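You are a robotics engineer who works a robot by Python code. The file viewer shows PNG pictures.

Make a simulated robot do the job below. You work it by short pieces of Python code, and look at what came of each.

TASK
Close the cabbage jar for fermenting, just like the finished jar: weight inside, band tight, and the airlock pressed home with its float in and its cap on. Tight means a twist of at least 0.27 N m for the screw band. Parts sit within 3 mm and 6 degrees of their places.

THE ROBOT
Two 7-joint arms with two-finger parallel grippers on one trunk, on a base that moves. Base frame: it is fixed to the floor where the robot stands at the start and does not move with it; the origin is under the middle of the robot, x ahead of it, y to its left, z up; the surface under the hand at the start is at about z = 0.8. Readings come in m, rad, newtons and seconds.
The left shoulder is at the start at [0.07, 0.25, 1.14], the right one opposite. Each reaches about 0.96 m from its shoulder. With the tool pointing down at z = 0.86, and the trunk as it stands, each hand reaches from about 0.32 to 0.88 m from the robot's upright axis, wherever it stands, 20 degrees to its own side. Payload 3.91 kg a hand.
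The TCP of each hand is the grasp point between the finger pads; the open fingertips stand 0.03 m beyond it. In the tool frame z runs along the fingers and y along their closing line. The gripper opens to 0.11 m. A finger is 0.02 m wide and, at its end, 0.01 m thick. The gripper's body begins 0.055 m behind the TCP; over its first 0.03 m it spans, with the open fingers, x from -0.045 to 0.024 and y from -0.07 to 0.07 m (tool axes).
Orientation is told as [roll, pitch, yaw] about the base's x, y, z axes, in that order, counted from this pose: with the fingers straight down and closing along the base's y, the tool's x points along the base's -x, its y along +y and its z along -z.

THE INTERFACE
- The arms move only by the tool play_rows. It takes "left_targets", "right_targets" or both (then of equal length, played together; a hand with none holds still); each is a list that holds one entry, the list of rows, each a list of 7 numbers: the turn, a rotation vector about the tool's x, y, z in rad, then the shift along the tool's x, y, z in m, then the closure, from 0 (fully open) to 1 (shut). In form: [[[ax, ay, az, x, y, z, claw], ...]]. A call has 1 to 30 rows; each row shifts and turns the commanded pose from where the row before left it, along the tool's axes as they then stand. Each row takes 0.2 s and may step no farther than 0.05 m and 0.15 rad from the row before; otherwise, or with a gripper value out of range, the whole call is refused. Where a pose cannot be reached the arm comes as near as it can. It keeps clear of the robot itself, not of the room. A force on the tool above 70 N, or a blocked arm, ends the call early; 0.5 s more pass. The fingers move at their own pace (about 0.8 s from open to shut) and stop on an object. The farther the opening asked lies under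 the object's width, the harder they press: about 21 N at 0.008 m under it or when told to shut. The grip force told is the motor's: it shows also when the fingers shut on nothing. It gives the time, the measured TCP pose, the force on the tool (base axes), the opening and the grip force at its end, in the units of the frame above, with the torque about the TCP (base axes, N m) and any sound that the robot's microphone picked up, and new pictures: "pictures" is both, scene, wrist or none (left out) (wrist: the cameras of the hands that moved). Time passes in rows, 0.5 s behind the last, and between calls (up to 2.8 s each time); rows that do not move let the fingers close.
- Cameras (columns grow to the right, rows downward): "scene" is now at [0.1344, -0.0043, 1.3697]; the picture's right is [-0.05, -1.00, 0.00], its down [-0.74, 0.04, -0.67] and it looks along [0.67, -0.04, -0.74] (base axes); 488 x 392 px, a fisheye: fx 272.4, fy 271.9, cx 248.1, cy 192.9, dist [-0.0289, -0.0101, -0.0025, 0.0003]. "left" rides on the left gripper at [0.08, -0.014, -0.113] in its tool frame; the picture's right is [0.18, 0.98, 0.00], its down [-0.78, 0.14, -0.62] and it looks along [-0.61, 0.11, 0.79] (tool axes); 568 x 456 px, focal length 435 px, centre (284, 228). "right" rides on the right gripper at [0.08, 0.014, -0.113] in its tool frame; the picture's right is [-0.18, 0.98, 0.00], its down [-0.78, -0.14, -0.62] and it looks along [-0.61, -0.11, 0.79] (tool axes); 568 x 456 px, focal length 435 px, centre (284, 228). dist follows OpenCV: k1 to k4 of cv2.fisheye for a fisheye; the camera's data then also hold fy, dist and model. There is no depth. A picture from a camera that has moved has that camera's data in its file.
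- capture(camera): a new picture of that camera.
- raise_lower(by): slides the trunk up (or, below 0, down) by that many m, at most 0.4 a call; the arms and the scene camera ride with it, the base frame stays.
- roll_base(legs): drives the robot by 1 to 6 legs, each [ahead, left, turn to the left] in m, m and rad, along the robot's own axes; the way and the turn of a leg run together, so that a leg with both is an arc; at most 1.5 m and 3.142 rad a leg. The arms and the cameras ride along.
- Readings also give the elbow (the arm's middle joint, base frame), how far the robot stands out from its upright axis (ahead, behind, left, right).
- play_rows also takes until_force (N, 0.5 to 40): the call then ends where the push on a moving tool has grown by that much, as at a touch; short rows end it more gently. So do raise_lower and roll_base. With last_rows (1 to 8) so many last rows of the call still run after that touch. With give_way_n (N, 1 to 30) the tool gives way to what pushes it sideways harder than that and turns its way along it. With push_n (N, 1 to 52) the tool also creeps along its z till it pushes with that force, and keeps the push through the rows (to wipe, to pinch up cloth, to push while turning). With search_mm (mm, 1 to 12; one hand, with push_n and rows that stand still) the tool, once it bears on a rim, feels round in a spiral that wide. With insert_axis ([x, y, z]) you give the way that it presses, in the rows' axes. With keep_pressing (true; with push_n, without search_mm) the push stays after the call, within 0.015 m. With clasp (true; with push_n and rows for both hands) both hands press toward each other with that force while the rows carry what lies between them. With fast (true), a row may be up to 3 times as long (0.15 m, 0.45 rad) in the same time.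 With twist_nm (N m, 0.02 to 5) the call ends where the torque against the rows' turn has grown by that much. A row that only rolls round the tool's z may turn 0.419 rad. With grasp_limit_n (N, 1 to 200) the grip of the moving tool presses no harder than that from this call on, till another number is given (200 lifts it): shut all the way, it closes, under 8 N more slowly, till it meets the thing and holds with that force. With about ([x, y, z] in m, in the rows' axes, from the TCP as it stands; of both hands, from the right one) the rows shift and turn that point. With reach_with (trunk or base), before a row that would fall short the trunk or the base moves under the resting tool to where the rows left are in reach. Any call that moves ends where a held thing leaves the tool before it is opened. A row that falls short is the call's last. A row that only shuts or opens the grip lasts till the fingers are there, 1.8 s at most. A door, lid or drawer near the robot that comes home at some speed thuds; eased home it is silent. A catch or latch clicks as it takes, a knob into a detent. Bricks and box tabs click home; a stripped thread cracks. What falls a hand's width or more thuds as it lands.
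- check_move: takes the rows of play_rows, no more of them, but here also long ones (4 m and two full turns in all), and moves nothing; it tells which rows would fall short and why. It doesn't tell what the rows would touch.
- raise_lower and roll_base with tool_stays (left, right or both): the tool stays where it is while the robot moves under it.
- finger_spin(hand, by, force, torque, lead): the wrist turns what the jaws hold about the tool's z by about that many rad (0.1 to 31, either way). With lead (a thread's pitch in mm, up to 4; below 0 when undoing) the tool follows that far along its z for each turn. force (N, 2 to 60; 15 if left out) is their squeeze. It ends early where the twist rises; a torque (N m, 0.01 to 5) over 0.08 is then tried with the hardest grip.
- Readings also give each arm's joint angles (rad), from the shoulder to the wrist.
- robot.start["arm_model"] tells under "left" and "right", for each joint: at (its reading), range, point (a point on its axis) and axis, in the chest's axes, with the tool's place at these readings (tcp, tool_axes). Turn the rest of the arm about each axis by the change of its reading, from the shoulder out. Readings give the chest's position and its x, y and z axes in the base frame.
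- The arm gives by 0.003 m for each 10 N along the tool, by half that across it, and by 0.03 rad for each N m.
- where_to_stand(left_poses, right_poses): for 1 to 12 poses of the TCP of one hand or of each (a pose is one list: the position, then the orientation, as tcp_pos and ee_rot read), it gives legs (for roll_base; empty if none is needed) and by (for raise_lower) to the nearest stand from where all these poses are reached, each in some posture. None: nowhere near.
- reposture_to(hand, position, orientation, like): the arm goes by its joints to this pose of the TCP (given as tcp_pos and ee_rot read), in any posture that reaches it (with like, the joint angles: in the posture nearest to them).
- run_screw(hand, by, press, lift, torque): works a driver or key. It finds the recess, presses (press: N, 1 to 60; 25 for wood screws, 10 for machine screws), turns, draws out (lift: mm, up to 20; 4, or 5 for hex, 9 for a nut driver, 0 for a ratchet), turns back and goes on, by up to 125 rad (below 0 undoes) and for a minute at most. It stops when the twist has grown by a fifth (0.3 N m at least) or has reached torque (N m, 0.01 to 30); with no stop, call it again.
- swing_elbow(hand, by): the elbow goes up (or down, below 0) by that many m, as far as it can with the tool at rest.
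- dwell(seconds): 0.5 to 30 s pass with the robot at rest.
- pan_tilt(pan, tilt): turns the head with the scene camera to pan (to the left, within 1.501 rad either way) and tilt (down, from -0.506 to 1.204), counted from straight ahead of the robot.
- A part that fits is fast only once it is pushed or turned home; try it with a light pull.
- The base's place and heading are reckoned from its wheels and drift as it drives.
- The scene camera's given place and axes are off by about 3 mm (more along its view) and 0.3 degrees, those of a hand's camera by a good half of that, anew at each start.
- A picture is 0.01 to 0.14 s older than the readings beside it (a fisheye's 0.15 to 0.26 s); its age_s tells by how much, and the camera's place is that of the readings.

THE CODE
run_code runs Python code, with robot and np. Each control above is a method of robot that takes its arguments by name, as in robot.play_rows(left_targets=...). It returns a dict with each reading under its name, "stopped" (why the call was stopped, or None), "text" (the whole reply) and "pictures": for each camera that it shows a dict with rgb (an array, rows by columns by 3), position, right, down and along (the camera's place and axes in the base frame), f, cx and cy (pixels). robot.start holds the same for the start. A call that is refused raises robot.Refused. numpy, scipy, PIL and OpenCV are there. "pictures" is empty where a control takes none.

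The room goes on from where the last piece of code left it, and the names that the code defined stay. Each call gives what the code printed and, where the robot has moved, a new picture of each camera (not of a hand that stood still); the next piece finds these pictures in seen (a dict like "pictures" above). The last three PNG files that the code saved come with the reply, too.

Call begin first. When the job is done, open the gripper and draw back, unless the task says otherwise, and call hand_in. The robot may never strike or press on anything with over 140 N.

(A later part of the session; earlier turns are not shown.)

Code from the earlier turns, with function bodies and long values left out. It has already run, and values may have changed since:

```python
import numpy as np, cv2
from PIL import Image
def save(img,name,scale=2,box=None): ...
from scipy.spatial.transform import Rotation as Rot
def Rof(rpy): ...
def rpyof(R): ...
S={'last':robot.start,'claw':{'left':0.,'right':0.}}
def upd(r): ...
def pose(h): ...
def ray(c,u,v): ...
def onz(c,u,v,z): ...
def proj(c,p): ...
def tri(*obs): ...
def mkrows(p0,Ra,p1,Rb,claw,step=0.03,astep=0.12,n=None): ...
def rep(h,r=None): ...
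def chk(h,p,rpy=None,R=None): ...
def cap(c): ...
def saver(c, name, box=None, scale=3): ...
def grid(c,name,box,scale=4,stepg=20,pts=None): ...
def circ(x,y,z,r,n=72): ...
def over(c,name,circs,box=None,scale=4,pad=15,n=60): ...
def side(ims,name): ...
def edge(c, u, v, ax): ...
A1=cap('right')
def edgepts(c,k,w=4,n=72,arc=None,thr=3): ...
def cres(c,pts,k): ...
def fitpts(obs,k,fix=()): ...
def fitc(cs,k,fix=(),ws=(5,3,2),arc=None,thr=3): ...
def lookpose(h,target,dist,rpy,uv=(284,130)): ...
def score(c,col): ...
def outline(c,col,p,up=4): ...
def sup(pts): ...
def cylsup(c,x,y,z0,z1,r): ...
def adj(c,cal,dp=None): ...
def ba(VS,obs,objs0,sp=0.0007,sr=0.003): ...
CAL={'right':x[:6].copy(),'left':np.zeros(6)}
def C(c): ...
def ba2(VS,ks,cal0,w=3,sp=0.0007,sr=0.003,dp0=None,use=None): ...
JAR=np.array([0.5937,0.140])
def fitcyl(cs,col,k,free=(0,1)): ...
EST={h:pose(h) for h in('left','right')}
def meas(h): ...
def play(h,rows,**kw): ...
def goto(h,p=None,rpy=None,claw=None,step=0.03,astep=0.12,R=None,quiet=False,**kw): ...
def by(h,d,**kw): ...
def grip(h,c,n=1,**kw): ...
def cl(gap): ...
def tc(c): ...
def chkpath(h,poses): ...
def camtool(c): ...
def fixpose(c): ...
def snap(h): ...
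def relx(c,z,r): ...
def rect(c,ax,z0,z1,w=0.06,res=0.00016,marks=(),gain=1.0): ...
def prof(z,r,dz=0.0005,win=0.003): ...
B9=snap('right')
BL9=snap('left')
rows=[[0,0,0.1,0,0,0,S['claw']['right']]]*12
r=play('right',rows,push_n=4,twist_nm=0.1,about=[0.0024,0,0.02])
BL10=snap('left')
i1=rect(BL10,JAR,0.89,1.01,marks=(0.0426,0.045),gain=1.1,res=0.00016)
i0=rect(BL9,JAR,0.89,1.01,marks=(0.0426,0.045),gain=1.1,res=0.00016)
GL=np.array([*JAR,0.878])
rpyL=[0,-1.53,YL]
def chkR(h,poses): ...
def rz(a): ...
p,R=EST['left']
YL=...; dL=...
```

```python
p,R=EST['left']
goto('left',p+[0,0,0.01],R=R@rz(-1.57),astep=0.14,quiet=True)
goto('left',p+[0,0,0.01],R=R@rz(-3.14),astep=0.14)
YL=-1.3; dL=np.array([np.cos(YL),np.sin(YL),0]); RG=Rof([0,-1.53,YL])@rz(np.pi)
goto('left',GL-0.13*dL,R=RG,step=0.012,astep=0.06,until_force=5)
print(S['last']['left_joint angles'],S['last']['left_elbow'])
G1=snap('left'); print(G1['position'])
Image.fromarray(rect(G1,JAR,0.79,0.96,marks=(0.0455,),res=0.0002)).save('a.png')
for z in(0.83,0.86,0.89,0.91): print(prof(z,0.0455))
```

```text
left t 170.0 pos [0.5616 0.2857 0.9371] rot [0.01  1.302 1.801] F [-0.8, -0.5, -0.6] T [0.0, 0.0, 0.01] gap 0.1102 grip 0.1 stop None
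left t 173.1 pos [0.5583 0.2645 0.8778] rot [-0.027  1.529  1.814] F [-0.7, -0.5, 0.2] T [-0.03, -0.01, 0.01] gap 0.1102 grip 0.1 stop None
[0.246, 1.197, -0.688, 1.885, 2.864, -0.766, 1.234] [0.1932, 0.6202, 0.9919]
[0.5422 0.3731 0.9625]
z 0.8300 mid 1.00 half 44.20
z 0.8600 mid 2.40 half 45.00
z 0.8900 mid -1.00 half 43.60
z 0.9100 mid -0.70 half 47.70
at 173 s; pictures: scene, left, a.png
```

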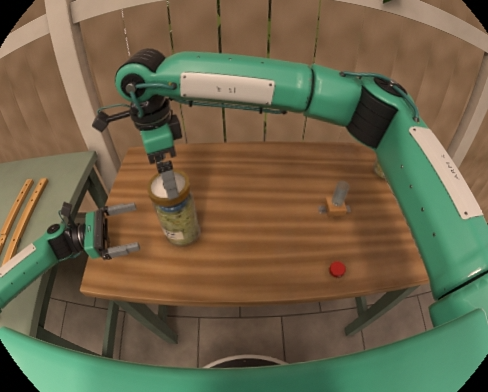

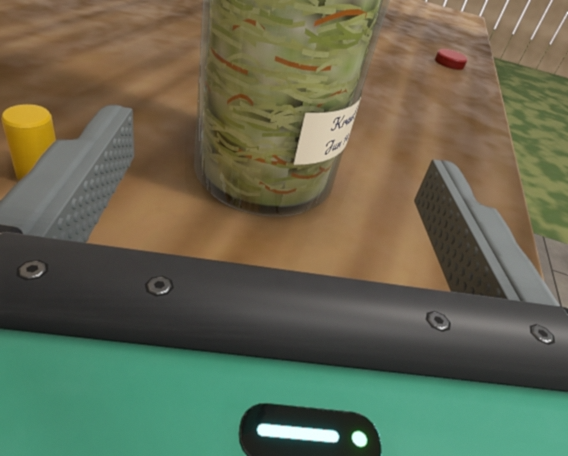

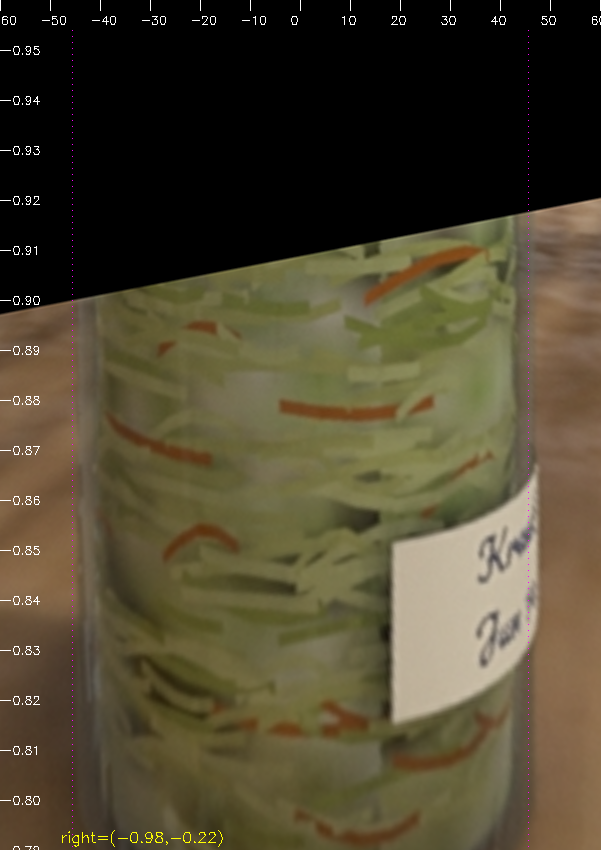

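```python
GL2=GL+0.0008*np.array([-0.98,-0.22,0])-0.002*dL
r=goto('left',GL2,R=RG,step=0.008,until_force=3)
if not r['stopped']:
    grip('left',cl(0.099))
    grip('left',cl(0.075),grasp_limit_n=6)
    print(S['last']['left_joint angles'],S['last']['left_elbow'])
```

```text
left t 178.6 pos [0.593  0.1405 0.8766] rot [-0.033  1.529  1.808] F [-0.7, -0.7, -0.3] T [0.01, 0.01, -0.01] gap 0.1102 grip 0.0 stop None
left t 179.2 pos [0.5929 0.1404 0.8765] rot [-0.002  1.529  1.839] F [0.6, 0.1, 0.0] T [0.0, -0.02, -0.01] gap 0.099 grip 0.1 stop None
   >> left_mean force: [0.25, -0.34, 0.24]
   >> right_mean force: [0.16, -0.1, 0.0]
left t 180.2 pos [0.5934 0.1411 0.8771] rot [0.032 1.531 1.875] F [3.6, 0.5, 0.1] T [0.02, 0.0, -0.1] gap 0.0917 grip 6.1 stop None
   >> left_mean force: [1.19, 0.11, 0.05]
   >> right_mean force: [-0.36, 0.03, -0.04]
[0.363, 0.888, -0.723, 1.908, 2.4, -0.592, 1.616] [0.2454, 0.5502, 0.904]
at 180 s; pictures: scene, left
```

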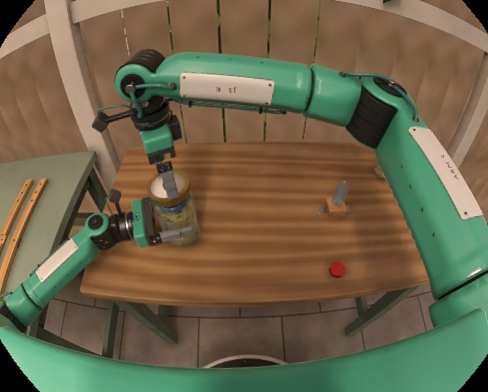

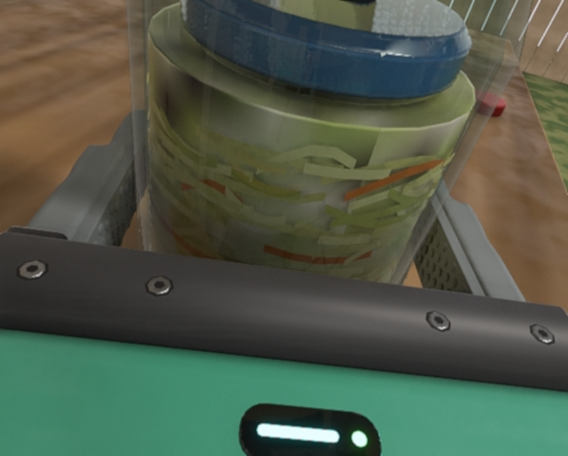

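```python
grip('left',cl(0.075),n=3,grasp_limit_n=200)
ks=[]
for yaw in(-1.2,0,1.0):
    goto('right',[*JAR,1.035],[0,0,yaw],astep=0.14); c=snap('right')
    k=fitc([C(c)],[*JAR,0.977,0.045],fix=(3,),ws=(8,5,3,2,2)); ks.append(k)
over(C(c),'a.png',[k],scale=3,pad=60)
```

```text
left t 180.8 pos [0.5934 0.1411 0.8771] rot [0.032 1.531 1.875] F [4.5, 0.1, 0.4] T [0.29, -0.07, -0.04] gap 0.0913 grip 20.4 stop None
   >> left_mean force: [3.96, -0.19, 0.27]
   >> right_mean force: [-0.02, -0.03, 0.06]
right t 181.4 pos [0.5944 0.1392 1.0335] rot [ 0.004  0.    -1.201] F [-0.1, 1.2, -0.8] T [-0.01, 0.03, 0.0] gap 0.1099 grip 0.1 stop None
fit [0.5938 0.1403 0.9788 0.045 ] med px 0.23 [72]
right t 183.6 pos [0.5949 0.1398 1.0344] rot [-0.003 -0.001  0.   ] F [-0.3, 0.1, 0.6] T [0.01, 0.03, -0.04] gap 0.1099 grip 0.1 stop None
fit [0.5945 0.1389 0.9786 0.045 ] med px 0.21 [70]
right t 185.6 pos [0.5936 0.1398 1.0352] rot [0.001 0.003 1.003] F [0.7, -0.1, 0.5] T [0.01, -0.02, 0.0] gap 0.1099 grip 0.1 stop None
fit [0.5936 0.14   0.9771 0.045 ] med px 0.24 [72]
at 186 s; pictures: scene, right, a.png
```

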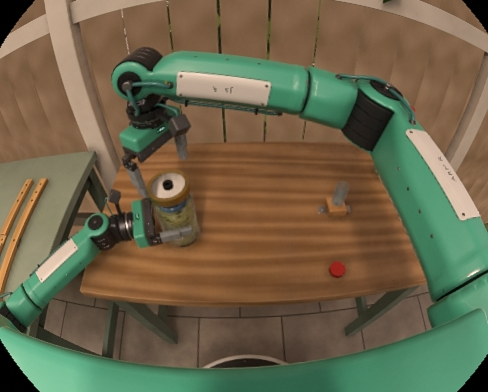

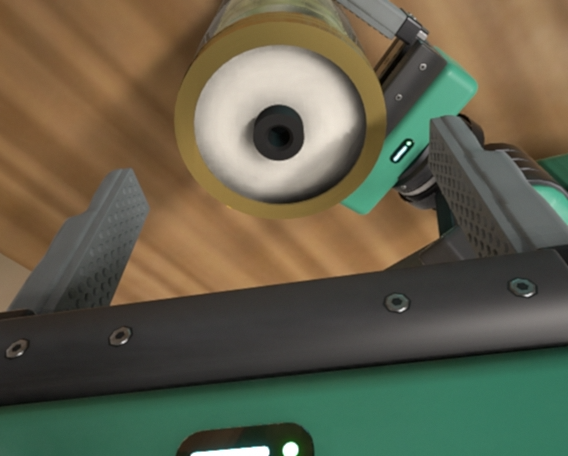

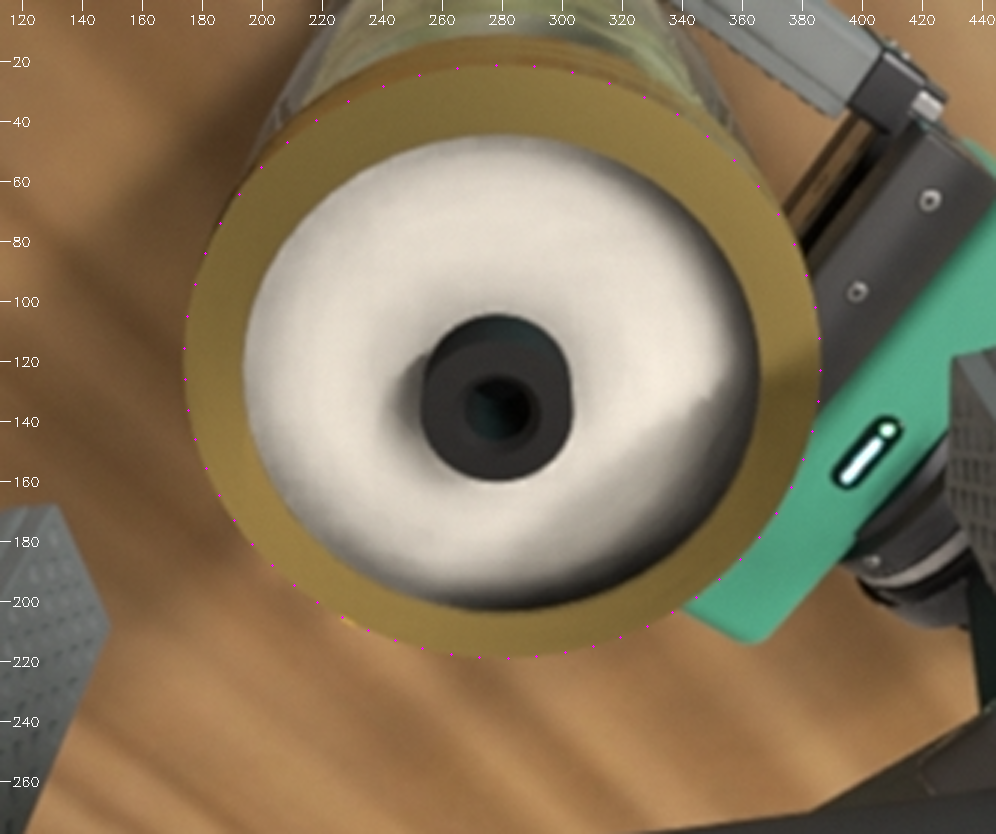

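```python
by('left',[0.0005,0,0],quiet=True)
BC=np.array([0.594,0.1398])
r=goto('right',[*BC,0.9925],[0,0,1.0],claw=cl(0.102),step=0.006,until_force=3)
grip('right',cl(0.075),n=4)
def ft():
    r=S['last']; print('  R',np.array(r['right_tcp_pos']),'yaw',r['right_ee_rot'][2],'F',r['right_wrist_force'],'T',r['right_wrist_torque'],'| L F',r['left_wrist_force'],'T',r['left_wrist_torque'],'|',r['stopped'])
    for l in r['text'].split('\n'):
        if any(w in l.lower() for w in ['sound','heard','click','thud','short','microph','crack']): print('   >>',l)
ft()
for i in range(2):
    r=play('right',[[0,0,0.06,0,0,0,S['claw']['right']]]*17,push_n=4,twist_nm=0.12); EST['right']=meas('right'); ft()
    if r['stopped']: break
```

```text
right t 188.2 pos [0.5937 0.1389 0.9925] rot [0.002 0.003 0.998] F [0.3, -0.4, -0.3] T [0.01, 0.01, -0.02] gap 0.1022 grip 0.1 stop None
right t 189.4 pos [0.5935 0.1391 0.9927] rot [ 0.006 -0.002  0.999] F [-0.7, 1.4, 0.2] T [0.0, -0.04, -0.03] gap 0.0897 grip 21.2 stop None
   >> left_mean force: [0.25, -0.27, 0.09]
   >> right_mean force: [-0.25, 0.26, -0.04]
  R [0.5935 0.1391 0.9927] yaw 0.999 F [-0.7, 1.4, 0.2] T [0.0, -0.04, -0.03] | L F [0.0, -1.7, -0.9] T [0.18, 0.17, 0.1] | None
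  R [0.5929 0.1397 0.9925] yaw -0.019 F [-0.1, 0.5, 4.6] T [-0.01, -0.04, 0.05] | L F [0.4, -0.3, 0.5] T [0.2, 0.18, 0.02] | None
  R [0.5921 0.14   0.9922] yaw -1.042 F [-0.3, 0.4, 2.9] T [0.02, 0.0, 0.05] | L F [0.7, -0.6, 0.1] T [0.16, 0.08, 0.04] | None
at 197 s; pictures: scene, right
```

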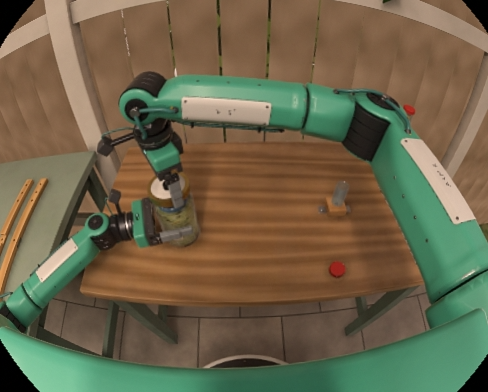

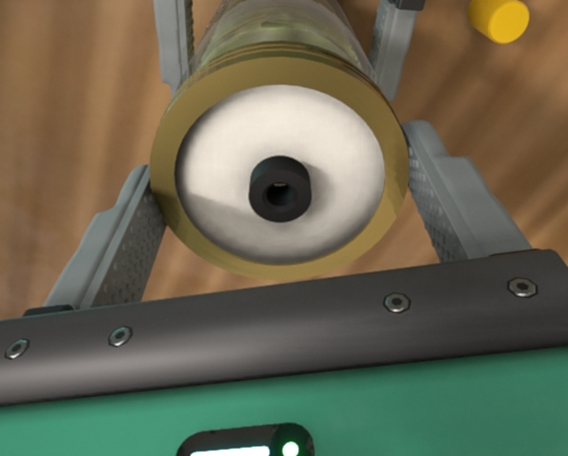

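```python
for i in range(3):
    r=play('right',[[0,0,0.05,0,0,0,S['claw']['right']]]*20,push_n=4,twist_nm=0.12); EST['right']=meas('right'); ft()
    if r['stopped']: break
print([l for l in r['text'].split('\n') if 'allow' in l])
```

```text
R [0.5926 0.14   0.9897] yaw -2.043 F [0.0, -1.2, 5.3] T [0.01, -0.22, 0.04] | L F [0.7, 1.1, 0.0] T [-0.29, -0.14, -0.27] | None
  R [0.5923 0.1406 0.9892] yaw -3.041 F [1.0, 1.0, 3.7] T [-0.27, -0.03, 0.06] | L F [0.3, -0.1, 0.5] T [0.12, 0.05, 0.02] | None
  R [0.592  0.1398 0.9887] yaw 2.246 F [0.9, 0.8, 3.8] T [0.01, 0.15, 0.02] | L F [-0.8, -1.6, 0.8] T [0.06, 0.09, 0.01] | None
["right joints allow a turn about the tool's z of: [0.524, -5.236]"]
at 210 s; pictures: scene, right
```

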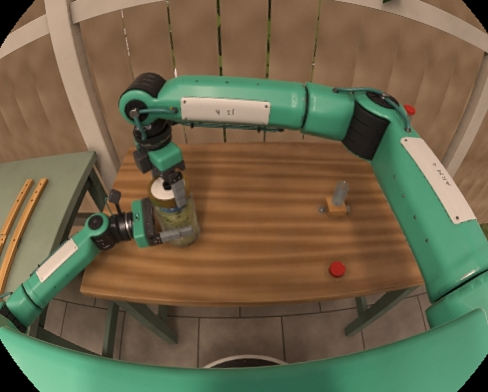

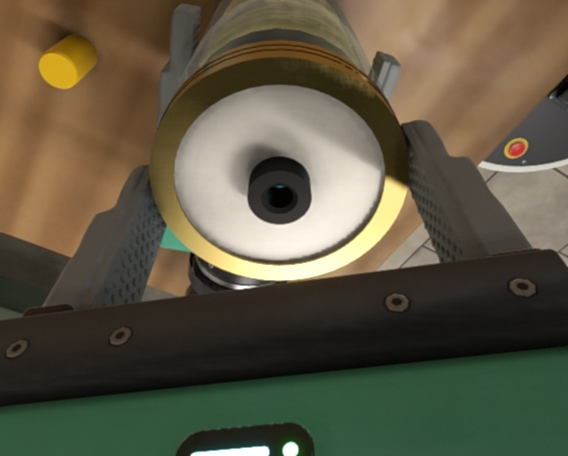

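```python
grip('right',cl(0.104))
by('right',[0,0,0.025],step=0.012,quiet=True)
for yaw in(-2.6,-1.2,0.3): goto('right',[0.5932,0.14,1.015],[0,0,yaw],astep=0.14,quiet=True)
c=snap('right'); k=fitc([C(c)],[*JAR,0.974,0.045],fix=(3,),ws=(8,5,3,2,2))
r=goto('right',[0.5935,0.1399,0.989],[0,0,0.3],step=0.005,until_force=3)
grip('right',cl(0.075),n=4); ft()
for i in range(3):
    r=play('right',[[0,0,0.04,0,0,0,S['claw']['right']]]*20,push_n=3,twist_nm=0.12); EST['right']=meas('right'); ft()
    if r['stopped']: break
```

```text
right t 211.4 pos [0.592  0.14   0.9887] rot [ 0.007 -0.001  2.247] F [0.4, -0.1, -1.4] T [-0.01, -0.04, -0.01] gap 0.1036 grip 0.2 stop None
   >> left_mean force: [-0.72, 0.07, -0.26]
   >> right_mean force: [0.43, -0.12, -0.22]
fit [0.5927 0.1407 0.9741 0.045 ] med px 0.22 [71]
right t 221.8 pos [0.5934 0.1391 0.9893] rot [-0.002 -0.002  0.298] F [-0.1, 1.1, 0.2] T [0.02, -0.01, 0.01] gap 0.1036 grip 0.1 stop None
right t 223.0 pos [0.5931 0.1396 0.9894] rot [ 0.    -0.002  0.3  ] F [-0.6, 3.7, 0.2] T [0.04, 0.01, -0.02] gap 0.0894 grip 21.1 stop None
   >> left_mean force: [-0.04, -1.17, 0.53]
   >> right_mean force: [0.22, 2.31, 0.1]
  R [0.5931 0.1396 0.9894] yaw 0.3 F [-0.6, 3.7, 0.2] T [0.04, 0.01, -0.02] | L F [0.3, -0.7, -0.1] T [-0.05, -0.08, 0.02] | None
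  R [0.5942 0.1396 0.9876] yaw -0.499 F [0.5, 1.6, 5.2] T [-0.06, -0.04, 0.08] | L F [1.0, -1.0, 0.0] T [0.17, 0.14, -0.11] | None
  R [0.594  0.1393 0.9872] yaw -0.967 F [1.5, 0.2, 0.0] T [-0.02, -0.08, -0.17] | L F [-0.3, -0.5, 0.6] T [0.09, 0.03, 0.1] | stopped in row 13 (right hand): the torque grew by the amount asked; the commanded pose is now the measured one
at 231 s; pictures: scene, right
```

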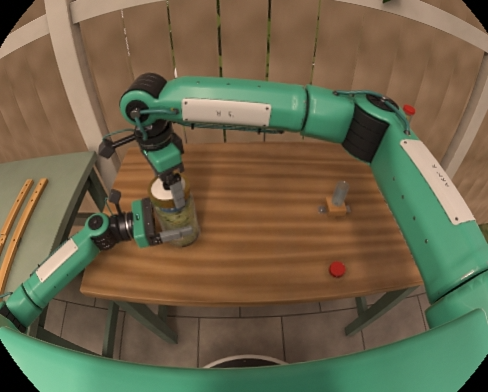

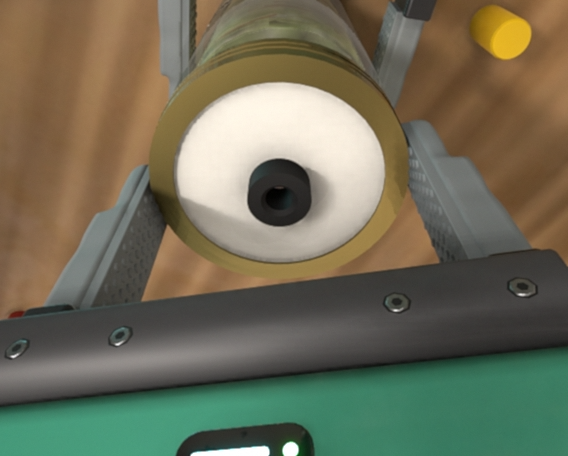

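```python
def tq(n=3):
    T=[];TL=[]
    for i in range(n):
        r=upd(robot.dwell(seconds=0.5)); T.append(r['right_wrist_torque'][2]); TL.append(r['left_wrist_torque'][2])
    return np.mean(T),np.mean(TL)
print('start',tq())
tot=0
for i in range(25):
    r=play('right',[[0,0,0.008,0,0,0,S['claw']['right']]]); tot+=0.008
    a,b=tq(2); print(round(tot,3),r['right_ee_rot'][2],round(a,3),round(b,3),r['right_wrist_force'],[l for l in r['text'].split('\n') if 'sound' in l.lower() or 'crack' in l.lower()])
    if a>0.42: break
```

```text
start (np.float64(-0.1466666666666667), np.float64(0.10666666666666665))
0.008 -0.967 -0.05 0.14 [-0.2, 0.3, -0.8] []
0.016 -0.971 0.105 -0.105 [0.1, 0.7, 0.2] []
0.024 -0.979 0.17 -0.13 [-0.4, 4.0, -1.0] []
0.032 -0.985 0.235 -0.155 [0.4, 3.2, 0.7] []
0.04 -0.999 0.12 0.0 [-1.4, 0.9, 0.1] []
0.048 -1.0 0.195 -0.14 [-0.3, 0.2, -1.0] []
0.056 -1.009 0.24 -0.25 [0.1, 0.0, 1.8] []
0.064 -1.013 0.23 -0.195 [-0.7, -0.5, 2.8] []
0.072 -1.023 0.21 -0.135 [-0.1, -1.0, 0.3] []
0.08 -1.037 0.06 -0.24 [-0.4, 0.7, 0.3] []
0.088 -1.047 0.055 -0.17 [-1.1, 0.5, 0.2] []
0.096 -1.057 0.045 -0.175 [-0.3, -0.6, 0.0] []
0.104 -1.066 0.025 -0.15 [-0.5, -0.6, 0.6] []
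0.112 -1.073 0.075 -0.15 [-1.1, 0.8, -0.8] []
0.12 -1.081 0.06 -0.13 [-3.2, -0.7, 0.1] []
0.128 -1.084 0.03 -0.075 [-1.6, -0.4, 0.0] []
0.136 -1.095 0.06 -0.095 [-2.3, -0.9, 0.3] []
0.144 -1.102 0.02 -0.18 [-0.8, 0.6, 0.8] []
0.152 -1.113 -0.03 0.07 [-0.8, -1.1, -0.1] []
0.16 -1.122 0.035 -0.085 [-0.5, 0.9, 0.1] []
0.168 -1.128 0.025 -0.15 [0.4, 0.5, 0.6] []
0.176 -1.137 0.065 -0.195 [-0.3, 0.1, -0.4] []
0.184 -1.147 0.06 -0.15 [0.1, -0.5, 0.0] []
0.192 -1.154 -0.025 0.155 [-0.3, -0.9, 0.1] []
0.2 -1.156 -0.045 0.08 [0.1, -1.0, -1.0] []
at 267 s; pictures: scene, right
```

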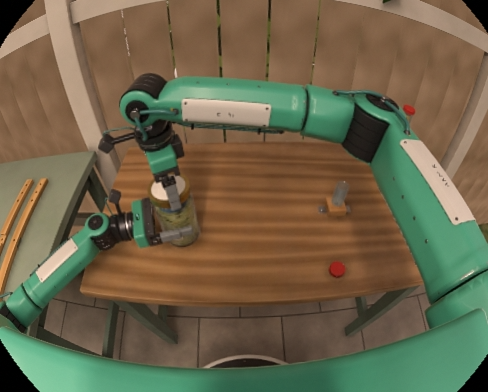

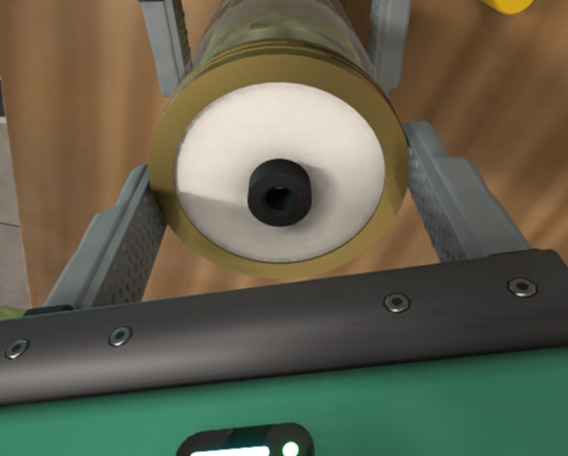

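```python
print(S['last']['text'])
G2=snap('left'); R11=snap('right')
Image.fromarray(G2['rgb']).resize((1136,912),Image.BICUBIC).save('a.png')
k=fitc([tc(R11)],[0,0,-0.014,0.045],fix=(3,),ws=(5,3,2,2))
over(tc(R11),'b.png',[k],scale=3.5,pad=30,n=12)
```

```text
clock: 267.4
left_tcp_pos: [0.5925, 0.1422, 0.8763]
left_ee_rot: [0.019, 1.532, 1.861]
left_wrist_force: [-1.4, -1.9, -0.2]
left_mean force: [-1.53, -0.31, 0.11]
left_wrist_torque: [0.3, 0.15, 0.23]
left_finger_gap: 0.0913
left_grip_force: 21.3
left_joint angles: [0.361, 0.887, -0.721, 1.908, 2.402, -0.592, 1.614]
left_elbow: [0.2484, 0.5502, 0.905]
right_tcp_pos: [0.5935, 0.1389, 0.9879]
right_ee_rot: [-0.002, -0.002, -1.156]
right_wrist_force: [0.3, 0.0, 0.5]
right_mean force: [-0.43, -0.03, 0.27]
right_wrist_torque: [-0.06, -0.06, -0.1]
right_finger_gap: 0.089
right_grip_force: 21.3
right_joint angles: [1.578, -0.005, -1.482, 1.485, -1.574, 1.66, -0.494]
right_elbow: [0.5415, -0.2273, 1.1458]
trunk travel left (down, up): [-0.577, 0.363]
robot x, y, heading: [0.0711, -0.0056, -0.0]
stands out: [0.585, 0.29, 0.641, 0.308]
chest position: [0.0734, 0.0023, 1.1418]
chest axes: [[1.0, 0.0001, -0.0035], [-0.0001, 1.0, -0.0015], [0.0035, 0.0015, 1.0]]
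head pan, tilt: [-0.054, 0.829]
fit [-0.0001  0.0002 -0.014   0.045 ] med px 0.24 [72]
at 267 s; pictures: a.png, b.png
```

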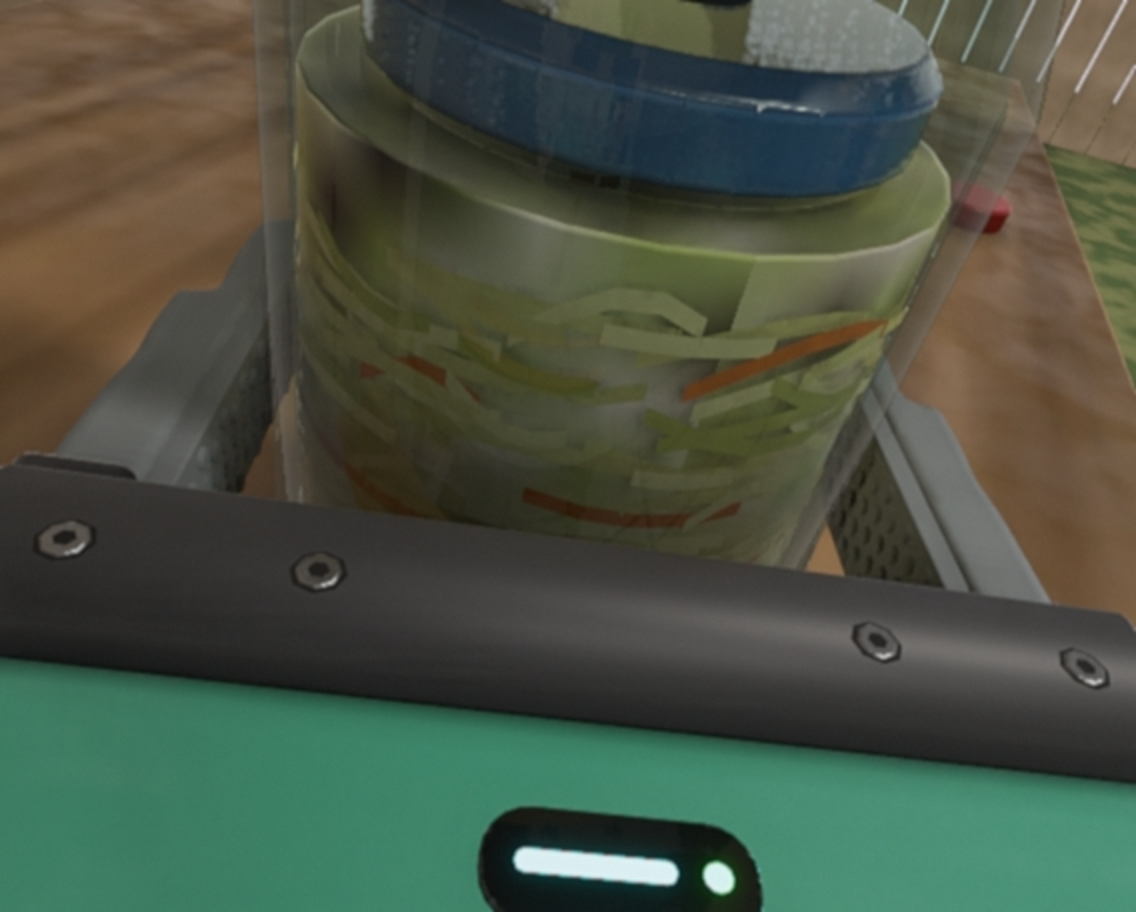

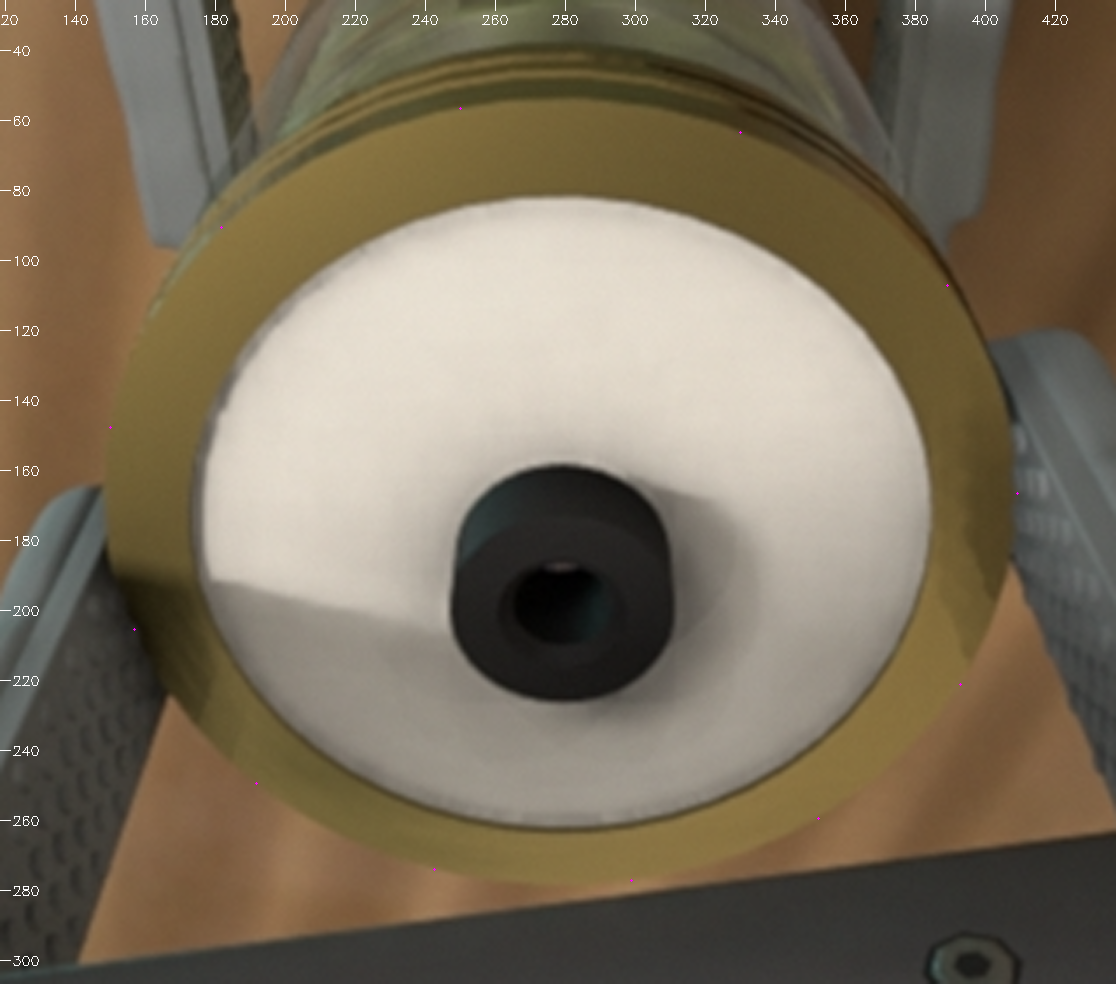

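```python
def snd(r): return [l for l in r['text'].split('\n') if any(w in l.lower() for w in ['sound','heard','click','thud','crack','microph'])]
for i in range(5):
    t0=tq(2)[0]; lim=float(np.clip(0.42-t0,0.08,0.5))
    r=play('right',[[0,0,0.015,0,0,0,S['claw']['right']]]*10,twist_nm=lim); EST['right']=meas('right'); print('t0',round(t0,3),'lim',round(lim,3)); ft()
    if r['stopped']: break
```

```text
t0 0.01 lim 0.41
  R [0.5936 0.1391 0.9878] yaw -1.249 F [-1.4, -0.3, 0.4] T [0.02, -0.03, -0.07] | L F [0.0, -0.1, 0.4] T [0.09, 0.04, 0.04] | stopped in row 8 (right hand): the torque grew by the amount asked; the commanded pose is now the measured one
at 270 s; pictures: scene, right
```

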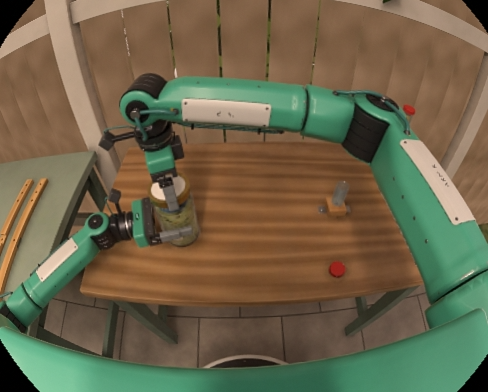

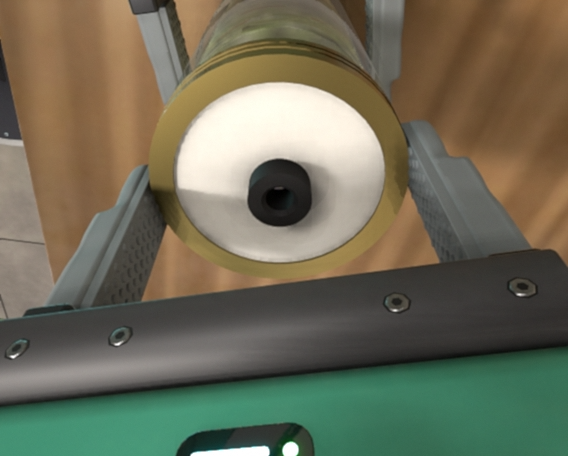

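```python
c=S['claw']['right']
print('rest',tq(2))
r=play('right',[[0,0,0.007,0,0,0,c]]*5); ft()
r=play('right',[[0,0,0.005,0,0,0,c]]*2); ft()
print(tq(2))
```

```text
rest (np.float64(-0.07500000000000001), np.float64(0.025))
  R [0.5934 0.1392 0.9878] yaw -1.261 F [0.4, -0.3, 2.4] T [0.05, 0.0, 0.53] | L F [1.9, 0.7, 0.5] T [-0.29, -0.26, -0.28] | None
  R [0.5933 0.1392 0.9878] yaw -1.273 F [-0.7, -0.5, 0.0] T [-0.01, -0.02, 0.43] | L F [0.3, -0.3, 0.8] T [0.23, 0.15, -0.21] | None
(np.float64(0.33499999999999996), np.float64(-0.12))
at 274 s; pictures: scene
```

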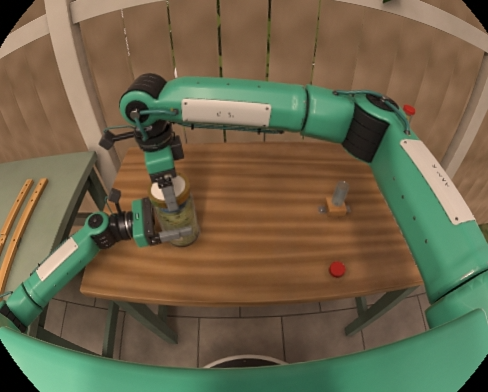

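```python
play('right',[[0,0,-0.008,0,0,0,S['claw']['right']]]*2); ft()
grip('right',0.0)
EST['right']=meas('right')
by('right',[0,0,0.06],step=0.015)
grip('left',0.0)
EST['left']=meas('left')
goto('left',GL-0.13*dL,R=RG,step=0.01,until_force=4)
goto('left',GL-0.16*dL+[0,0,0.08],R=Rof([0,-1.3,YL])@rz(np.pi),step=0.02)
print(S['last']['left_joint angles'],S['last']['left_elbow'])
```

```text
R [0.5933 0.1391 0.9878] yaw -1.277 F [-0.3, -0.8, 1.3] T [0.08, 0.0, 0.15] | L F [-0.4, 1.7, 0.0] T [-0.27, -0.24, -0.32] | None
right t 275.3 pos [0.5924 0.1392 0.9862] rot [-0.003  0.    -1.277] F [-0.1, 0.3, -0.4] T [-0.01, 0.0, -0.02] gap 0.1099 grip 0.0 stop None
   >> left_mean force: [-0.17, 0.42, -0.34]
   >> right_mean force: [-0.32, -0.29, 0.75]
right t 276.8 pos [0.5931 0.1384 1.0492] rot [-0.003  0.    -1.275] F [-0.3, 0.4, 1.1] T [0.0, -0.01, 0.02] gap 0.1099 grip 0.1 stop None
left t 277.3 pos [0.5924 0.1424 0.8764] rot [0.045 1.533 1.875] F [0.0, -0.3, 1.6] T [-0.03, -0.01, 0.02] gap 0.1101 grip 0.1 stop None
   >> left_mean force: [-0.39, 0.11, 0.0]
   >> right_mean force: [0.03, 0.24, 0.19]
left t 282.8 pos [0.5584 0.2631 0.8773] rot [0.003 1.526 1.844] F [-0.3, 0.4, 0.0] T [0.01, -0.01, -0.02] gap 0.1101 grip 0.1 stop None
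left t 284.3 pos [0.552  0.2945 0.9585] rot [-0.005  1.303  1.834] F [0.0, 0.8, 0.8] T [-0.04, -0.03, -0.04] gap 0.1101 grip 0.0 stop None
[0.079, 1.3, -0.271, 2.028, 2.487, -0.806, 1.766] [0.1689, 0.6343, 1.0359]
at 284 s; pictures: scene, right, left
```

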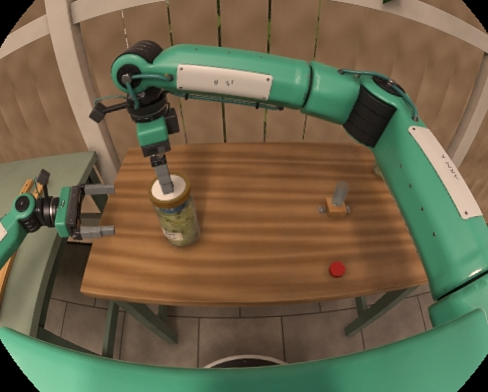

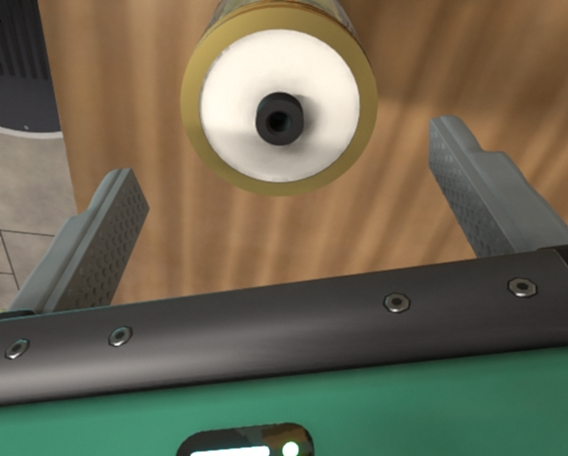

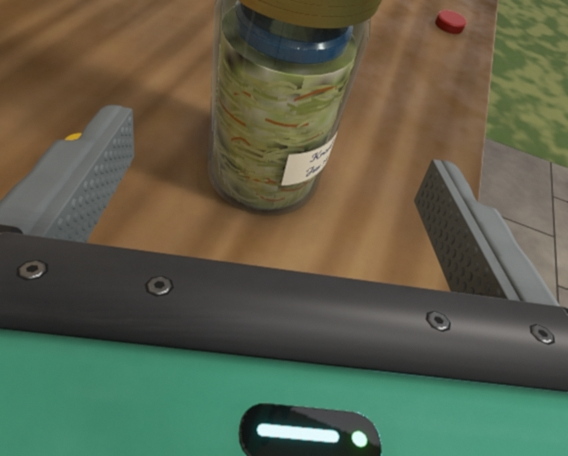

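```python
p,R=EST['left']
goto('left',p+[0,0.01,0.02],R=R@rz(1.57),astep=0.14,quiet=True)
goto('left',p+[0,0.01,0.03],R=R@rz(3.14),astep=0.14,quiet=True)
goto('left',[0.58,0.275,1.005],[0,-0.95,-1.57]); print(S['last']['left_joint angles'])
GS=[]
for yaw in(-1.5,-0.7,0.6,0):
    goto('right',[0.593,0.14,1.04],[0,0,yaw],astep=0.14,quiet=True); c=snap('right'); GS.append(c)
    k=fitc([C(c)],[*JAR,0.973,0.045],fix=(3,),ws=(8,5,3,2,2))
    g=fitc([C(c)],[k[0],k[1],0.982,0.0105],fix=(2,),ws=(5,3,2),arc=(70,180))
TL=snap('left')
Image.fromarray(rect(TL,JAR,0.91,1.0,marks=(0.045,0.0105),res=0.00012)).save('a.png')
for z,r_ in[(0.937,0.035),(0.964,0.045),(0.98,0.0105)]: print(prof(z,r_))
```

```text
left t 291.1 pos [0.5808 0.2749 1.0054] rot [ 0.004 -0.945 -1.575] F [0.0, 0.8, 0.7] T [0.02, 0.02, -0.01] gap 0.1101 grip 0.1 stop None
[0.515, 0.867, -0.173, 1.934, 1.888, -1.587, -0.852]
fit [0.5932 0.1388 0.9746 0.045 ] med px 0.2 [72]
fit [0.5935 0.1381 0.982  0.0109] med px 0.03 [44]
fit [0.5934 0.1392 0.9725 0.045 ] med px 0.24 [71]
fit [0.5933 0.1392 0.982  0.0107] med px 0.02 [44]
fit [0.5925 0.1399 0.9739 0.045 ] med px 0.24 [67]
fit [0.5928 0.1396 0.982  0.0108] med px 0.02 [44]
fit [0.5925 0.1401 0.9749 0.045 ] med px 0.4 [68]
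fit [0.5936 0.1395 0.982  0.0108] med px 0.02 [44]
z 0.9370 mid -0.42 half 33.18
z 0.9640 mid 0.72 half 47.16
z 0.9800 mid -0.78 half 9.78
at 297 s; pictures: scene, right, left, a.png
```

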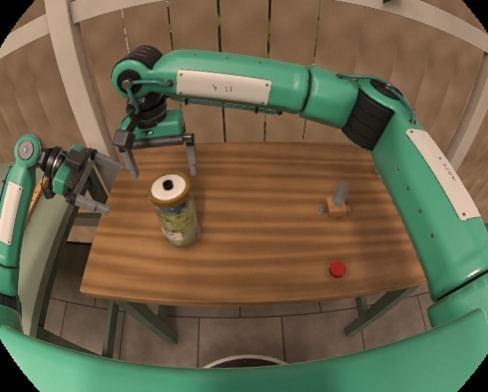

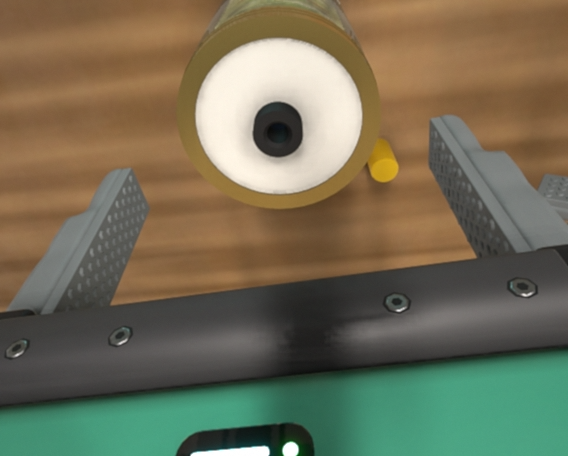

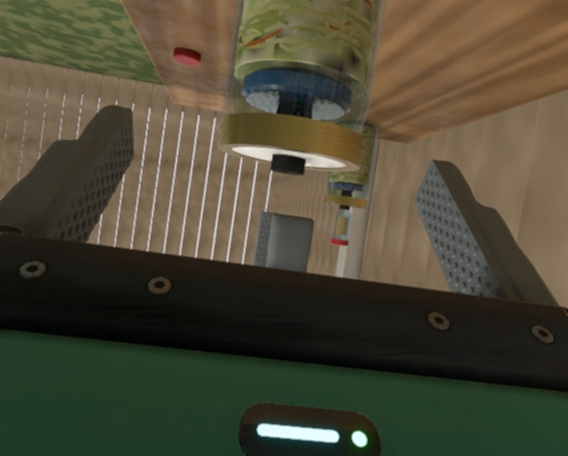

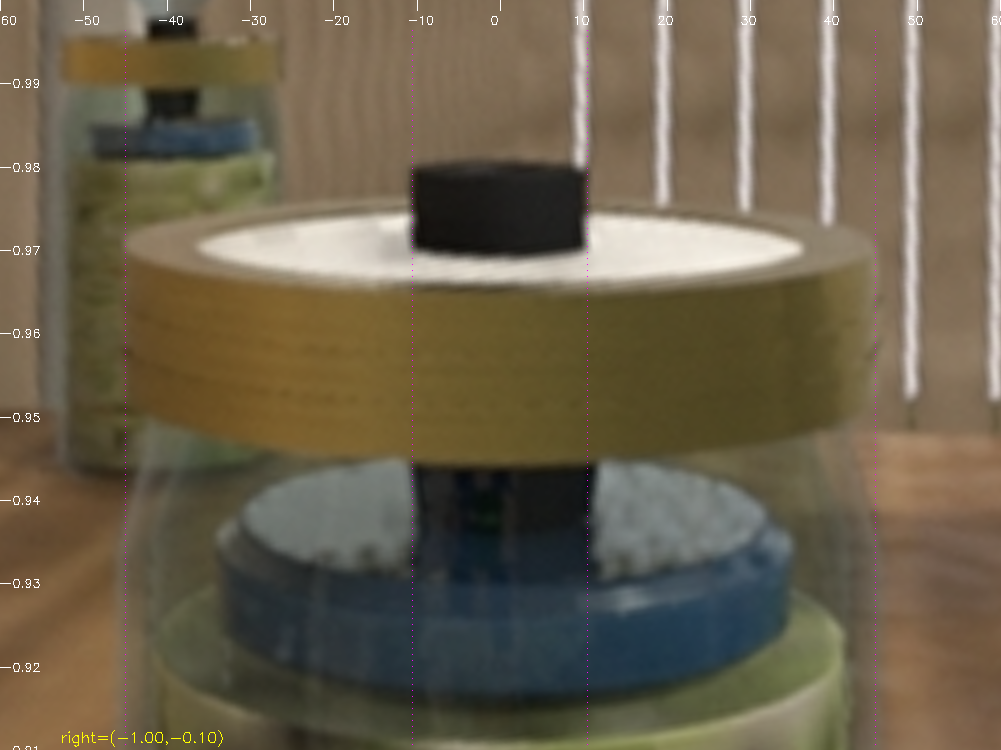

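```python
GR=np.array([0.5932,0.1393])
goto('right',[0.61,-0.05,1.05],[0,0,0],claw=cl(0.06),step=0.04,quiet=True)
AS=[]
for p,yaw in(([0.645,-0.235,1.0],-1.3),([0.61,-0.27,1.0],0),([0.645,-0.271,0.95],0)):
    goto('right',p,[0,0,yaw],astep=0.14,quiet=True); c=snap('right'); AS.append(c)
air=fitc([C(c) for c in AS],[0.646,-0.2705,0.899,0.016],ws=(5,3,2))
side([over(C(c),None,[air],scale=5,pad=25,n=24) for c in AS],'a.png')
```

```text
fit [ 0.6476 -0.2689  0.8961  0.0163] med px 0.49 [70, 72, 72]
at 305 s; pictures: scene, right, a.png
```

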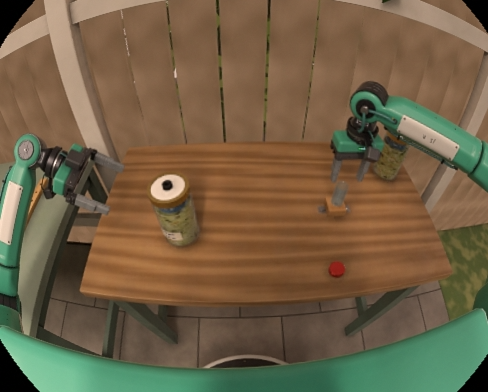

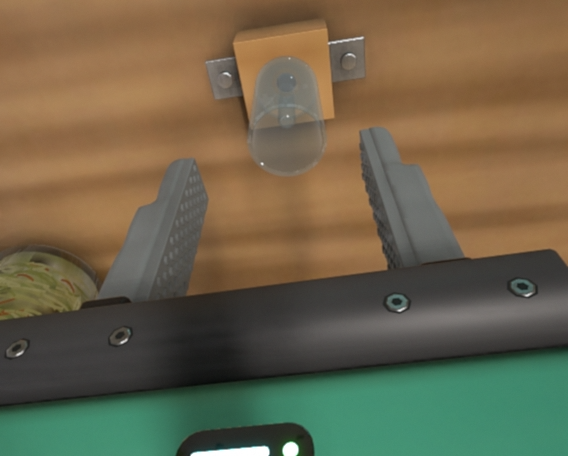

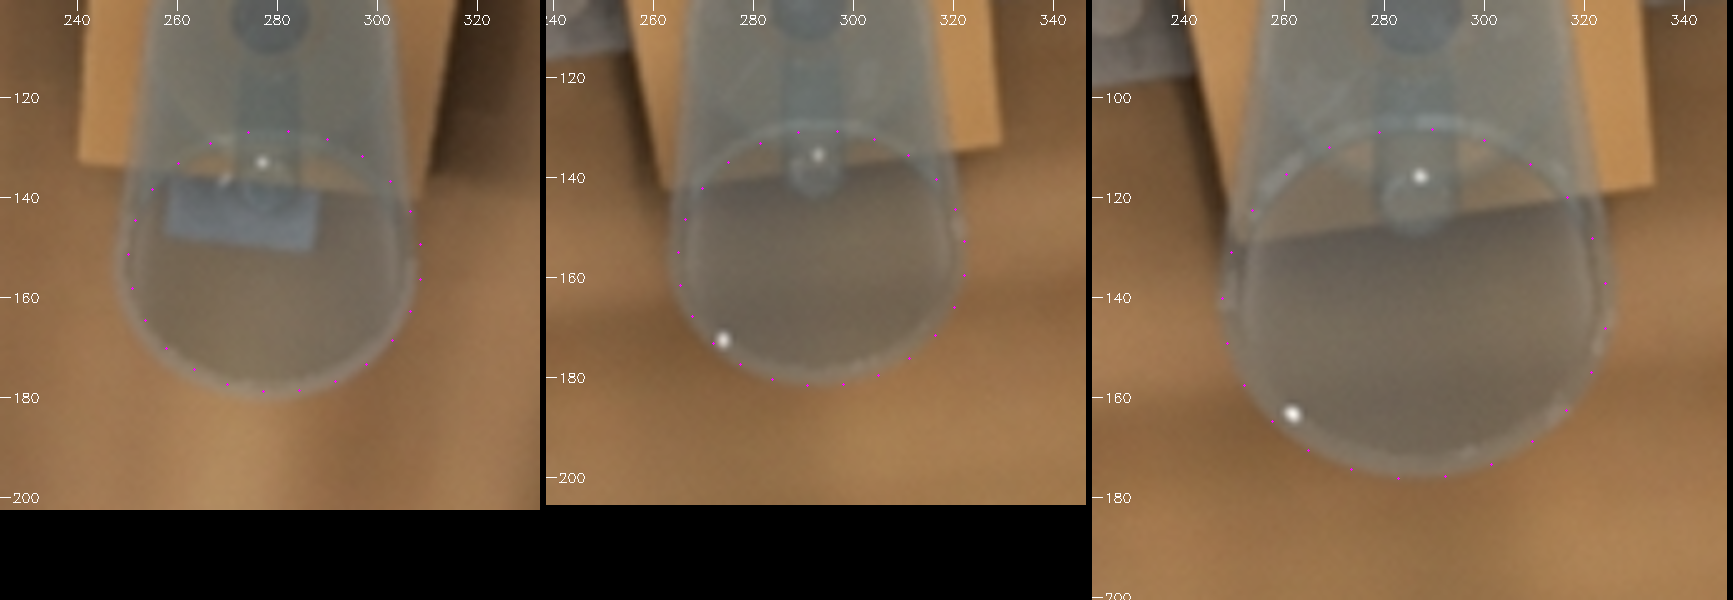

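```python
ims=[]
for c in AS:
    ims.append(rect(c,air,0.80,0.95,w=0.035,marks=(0.0175,0.005),res=0.00016))
    for z in(0.85,0.865,0.88,0.895): print(prof(z,0.0175,dz=0.002,win=0.0025))
A1['hand']='right'; fixpose(A1)
ims.append(rect(A1,air,0.80,0.95,w=0.035,marks=(0.0165,0.005),res=0.00016))
side(ims,'a.png')
```

```text
z 0.8500 mid -0.84 half 19.12
z 0.8650 mid -0.36 half 18.48
z 0.8800 mid 1.08 half 16.88
z 0.8950 mid 0.36 half 16.32
z 0.8500 mid 0.36 half 17.12
z 0.8650 mid 1.56 half 18.32
z 0.8800 mid 0.44 half 17.20
z 0.8950 mid 0.52 half 16.96
z 0.8500 mid -0.20 half 17.36
z 0.8650 mid 0.44 half 18.16
z 0.8800 mid -0.28 half 17.28
z 0.8950 mid 0.28 half 16.40
at 305 s; pictures: a.png
```

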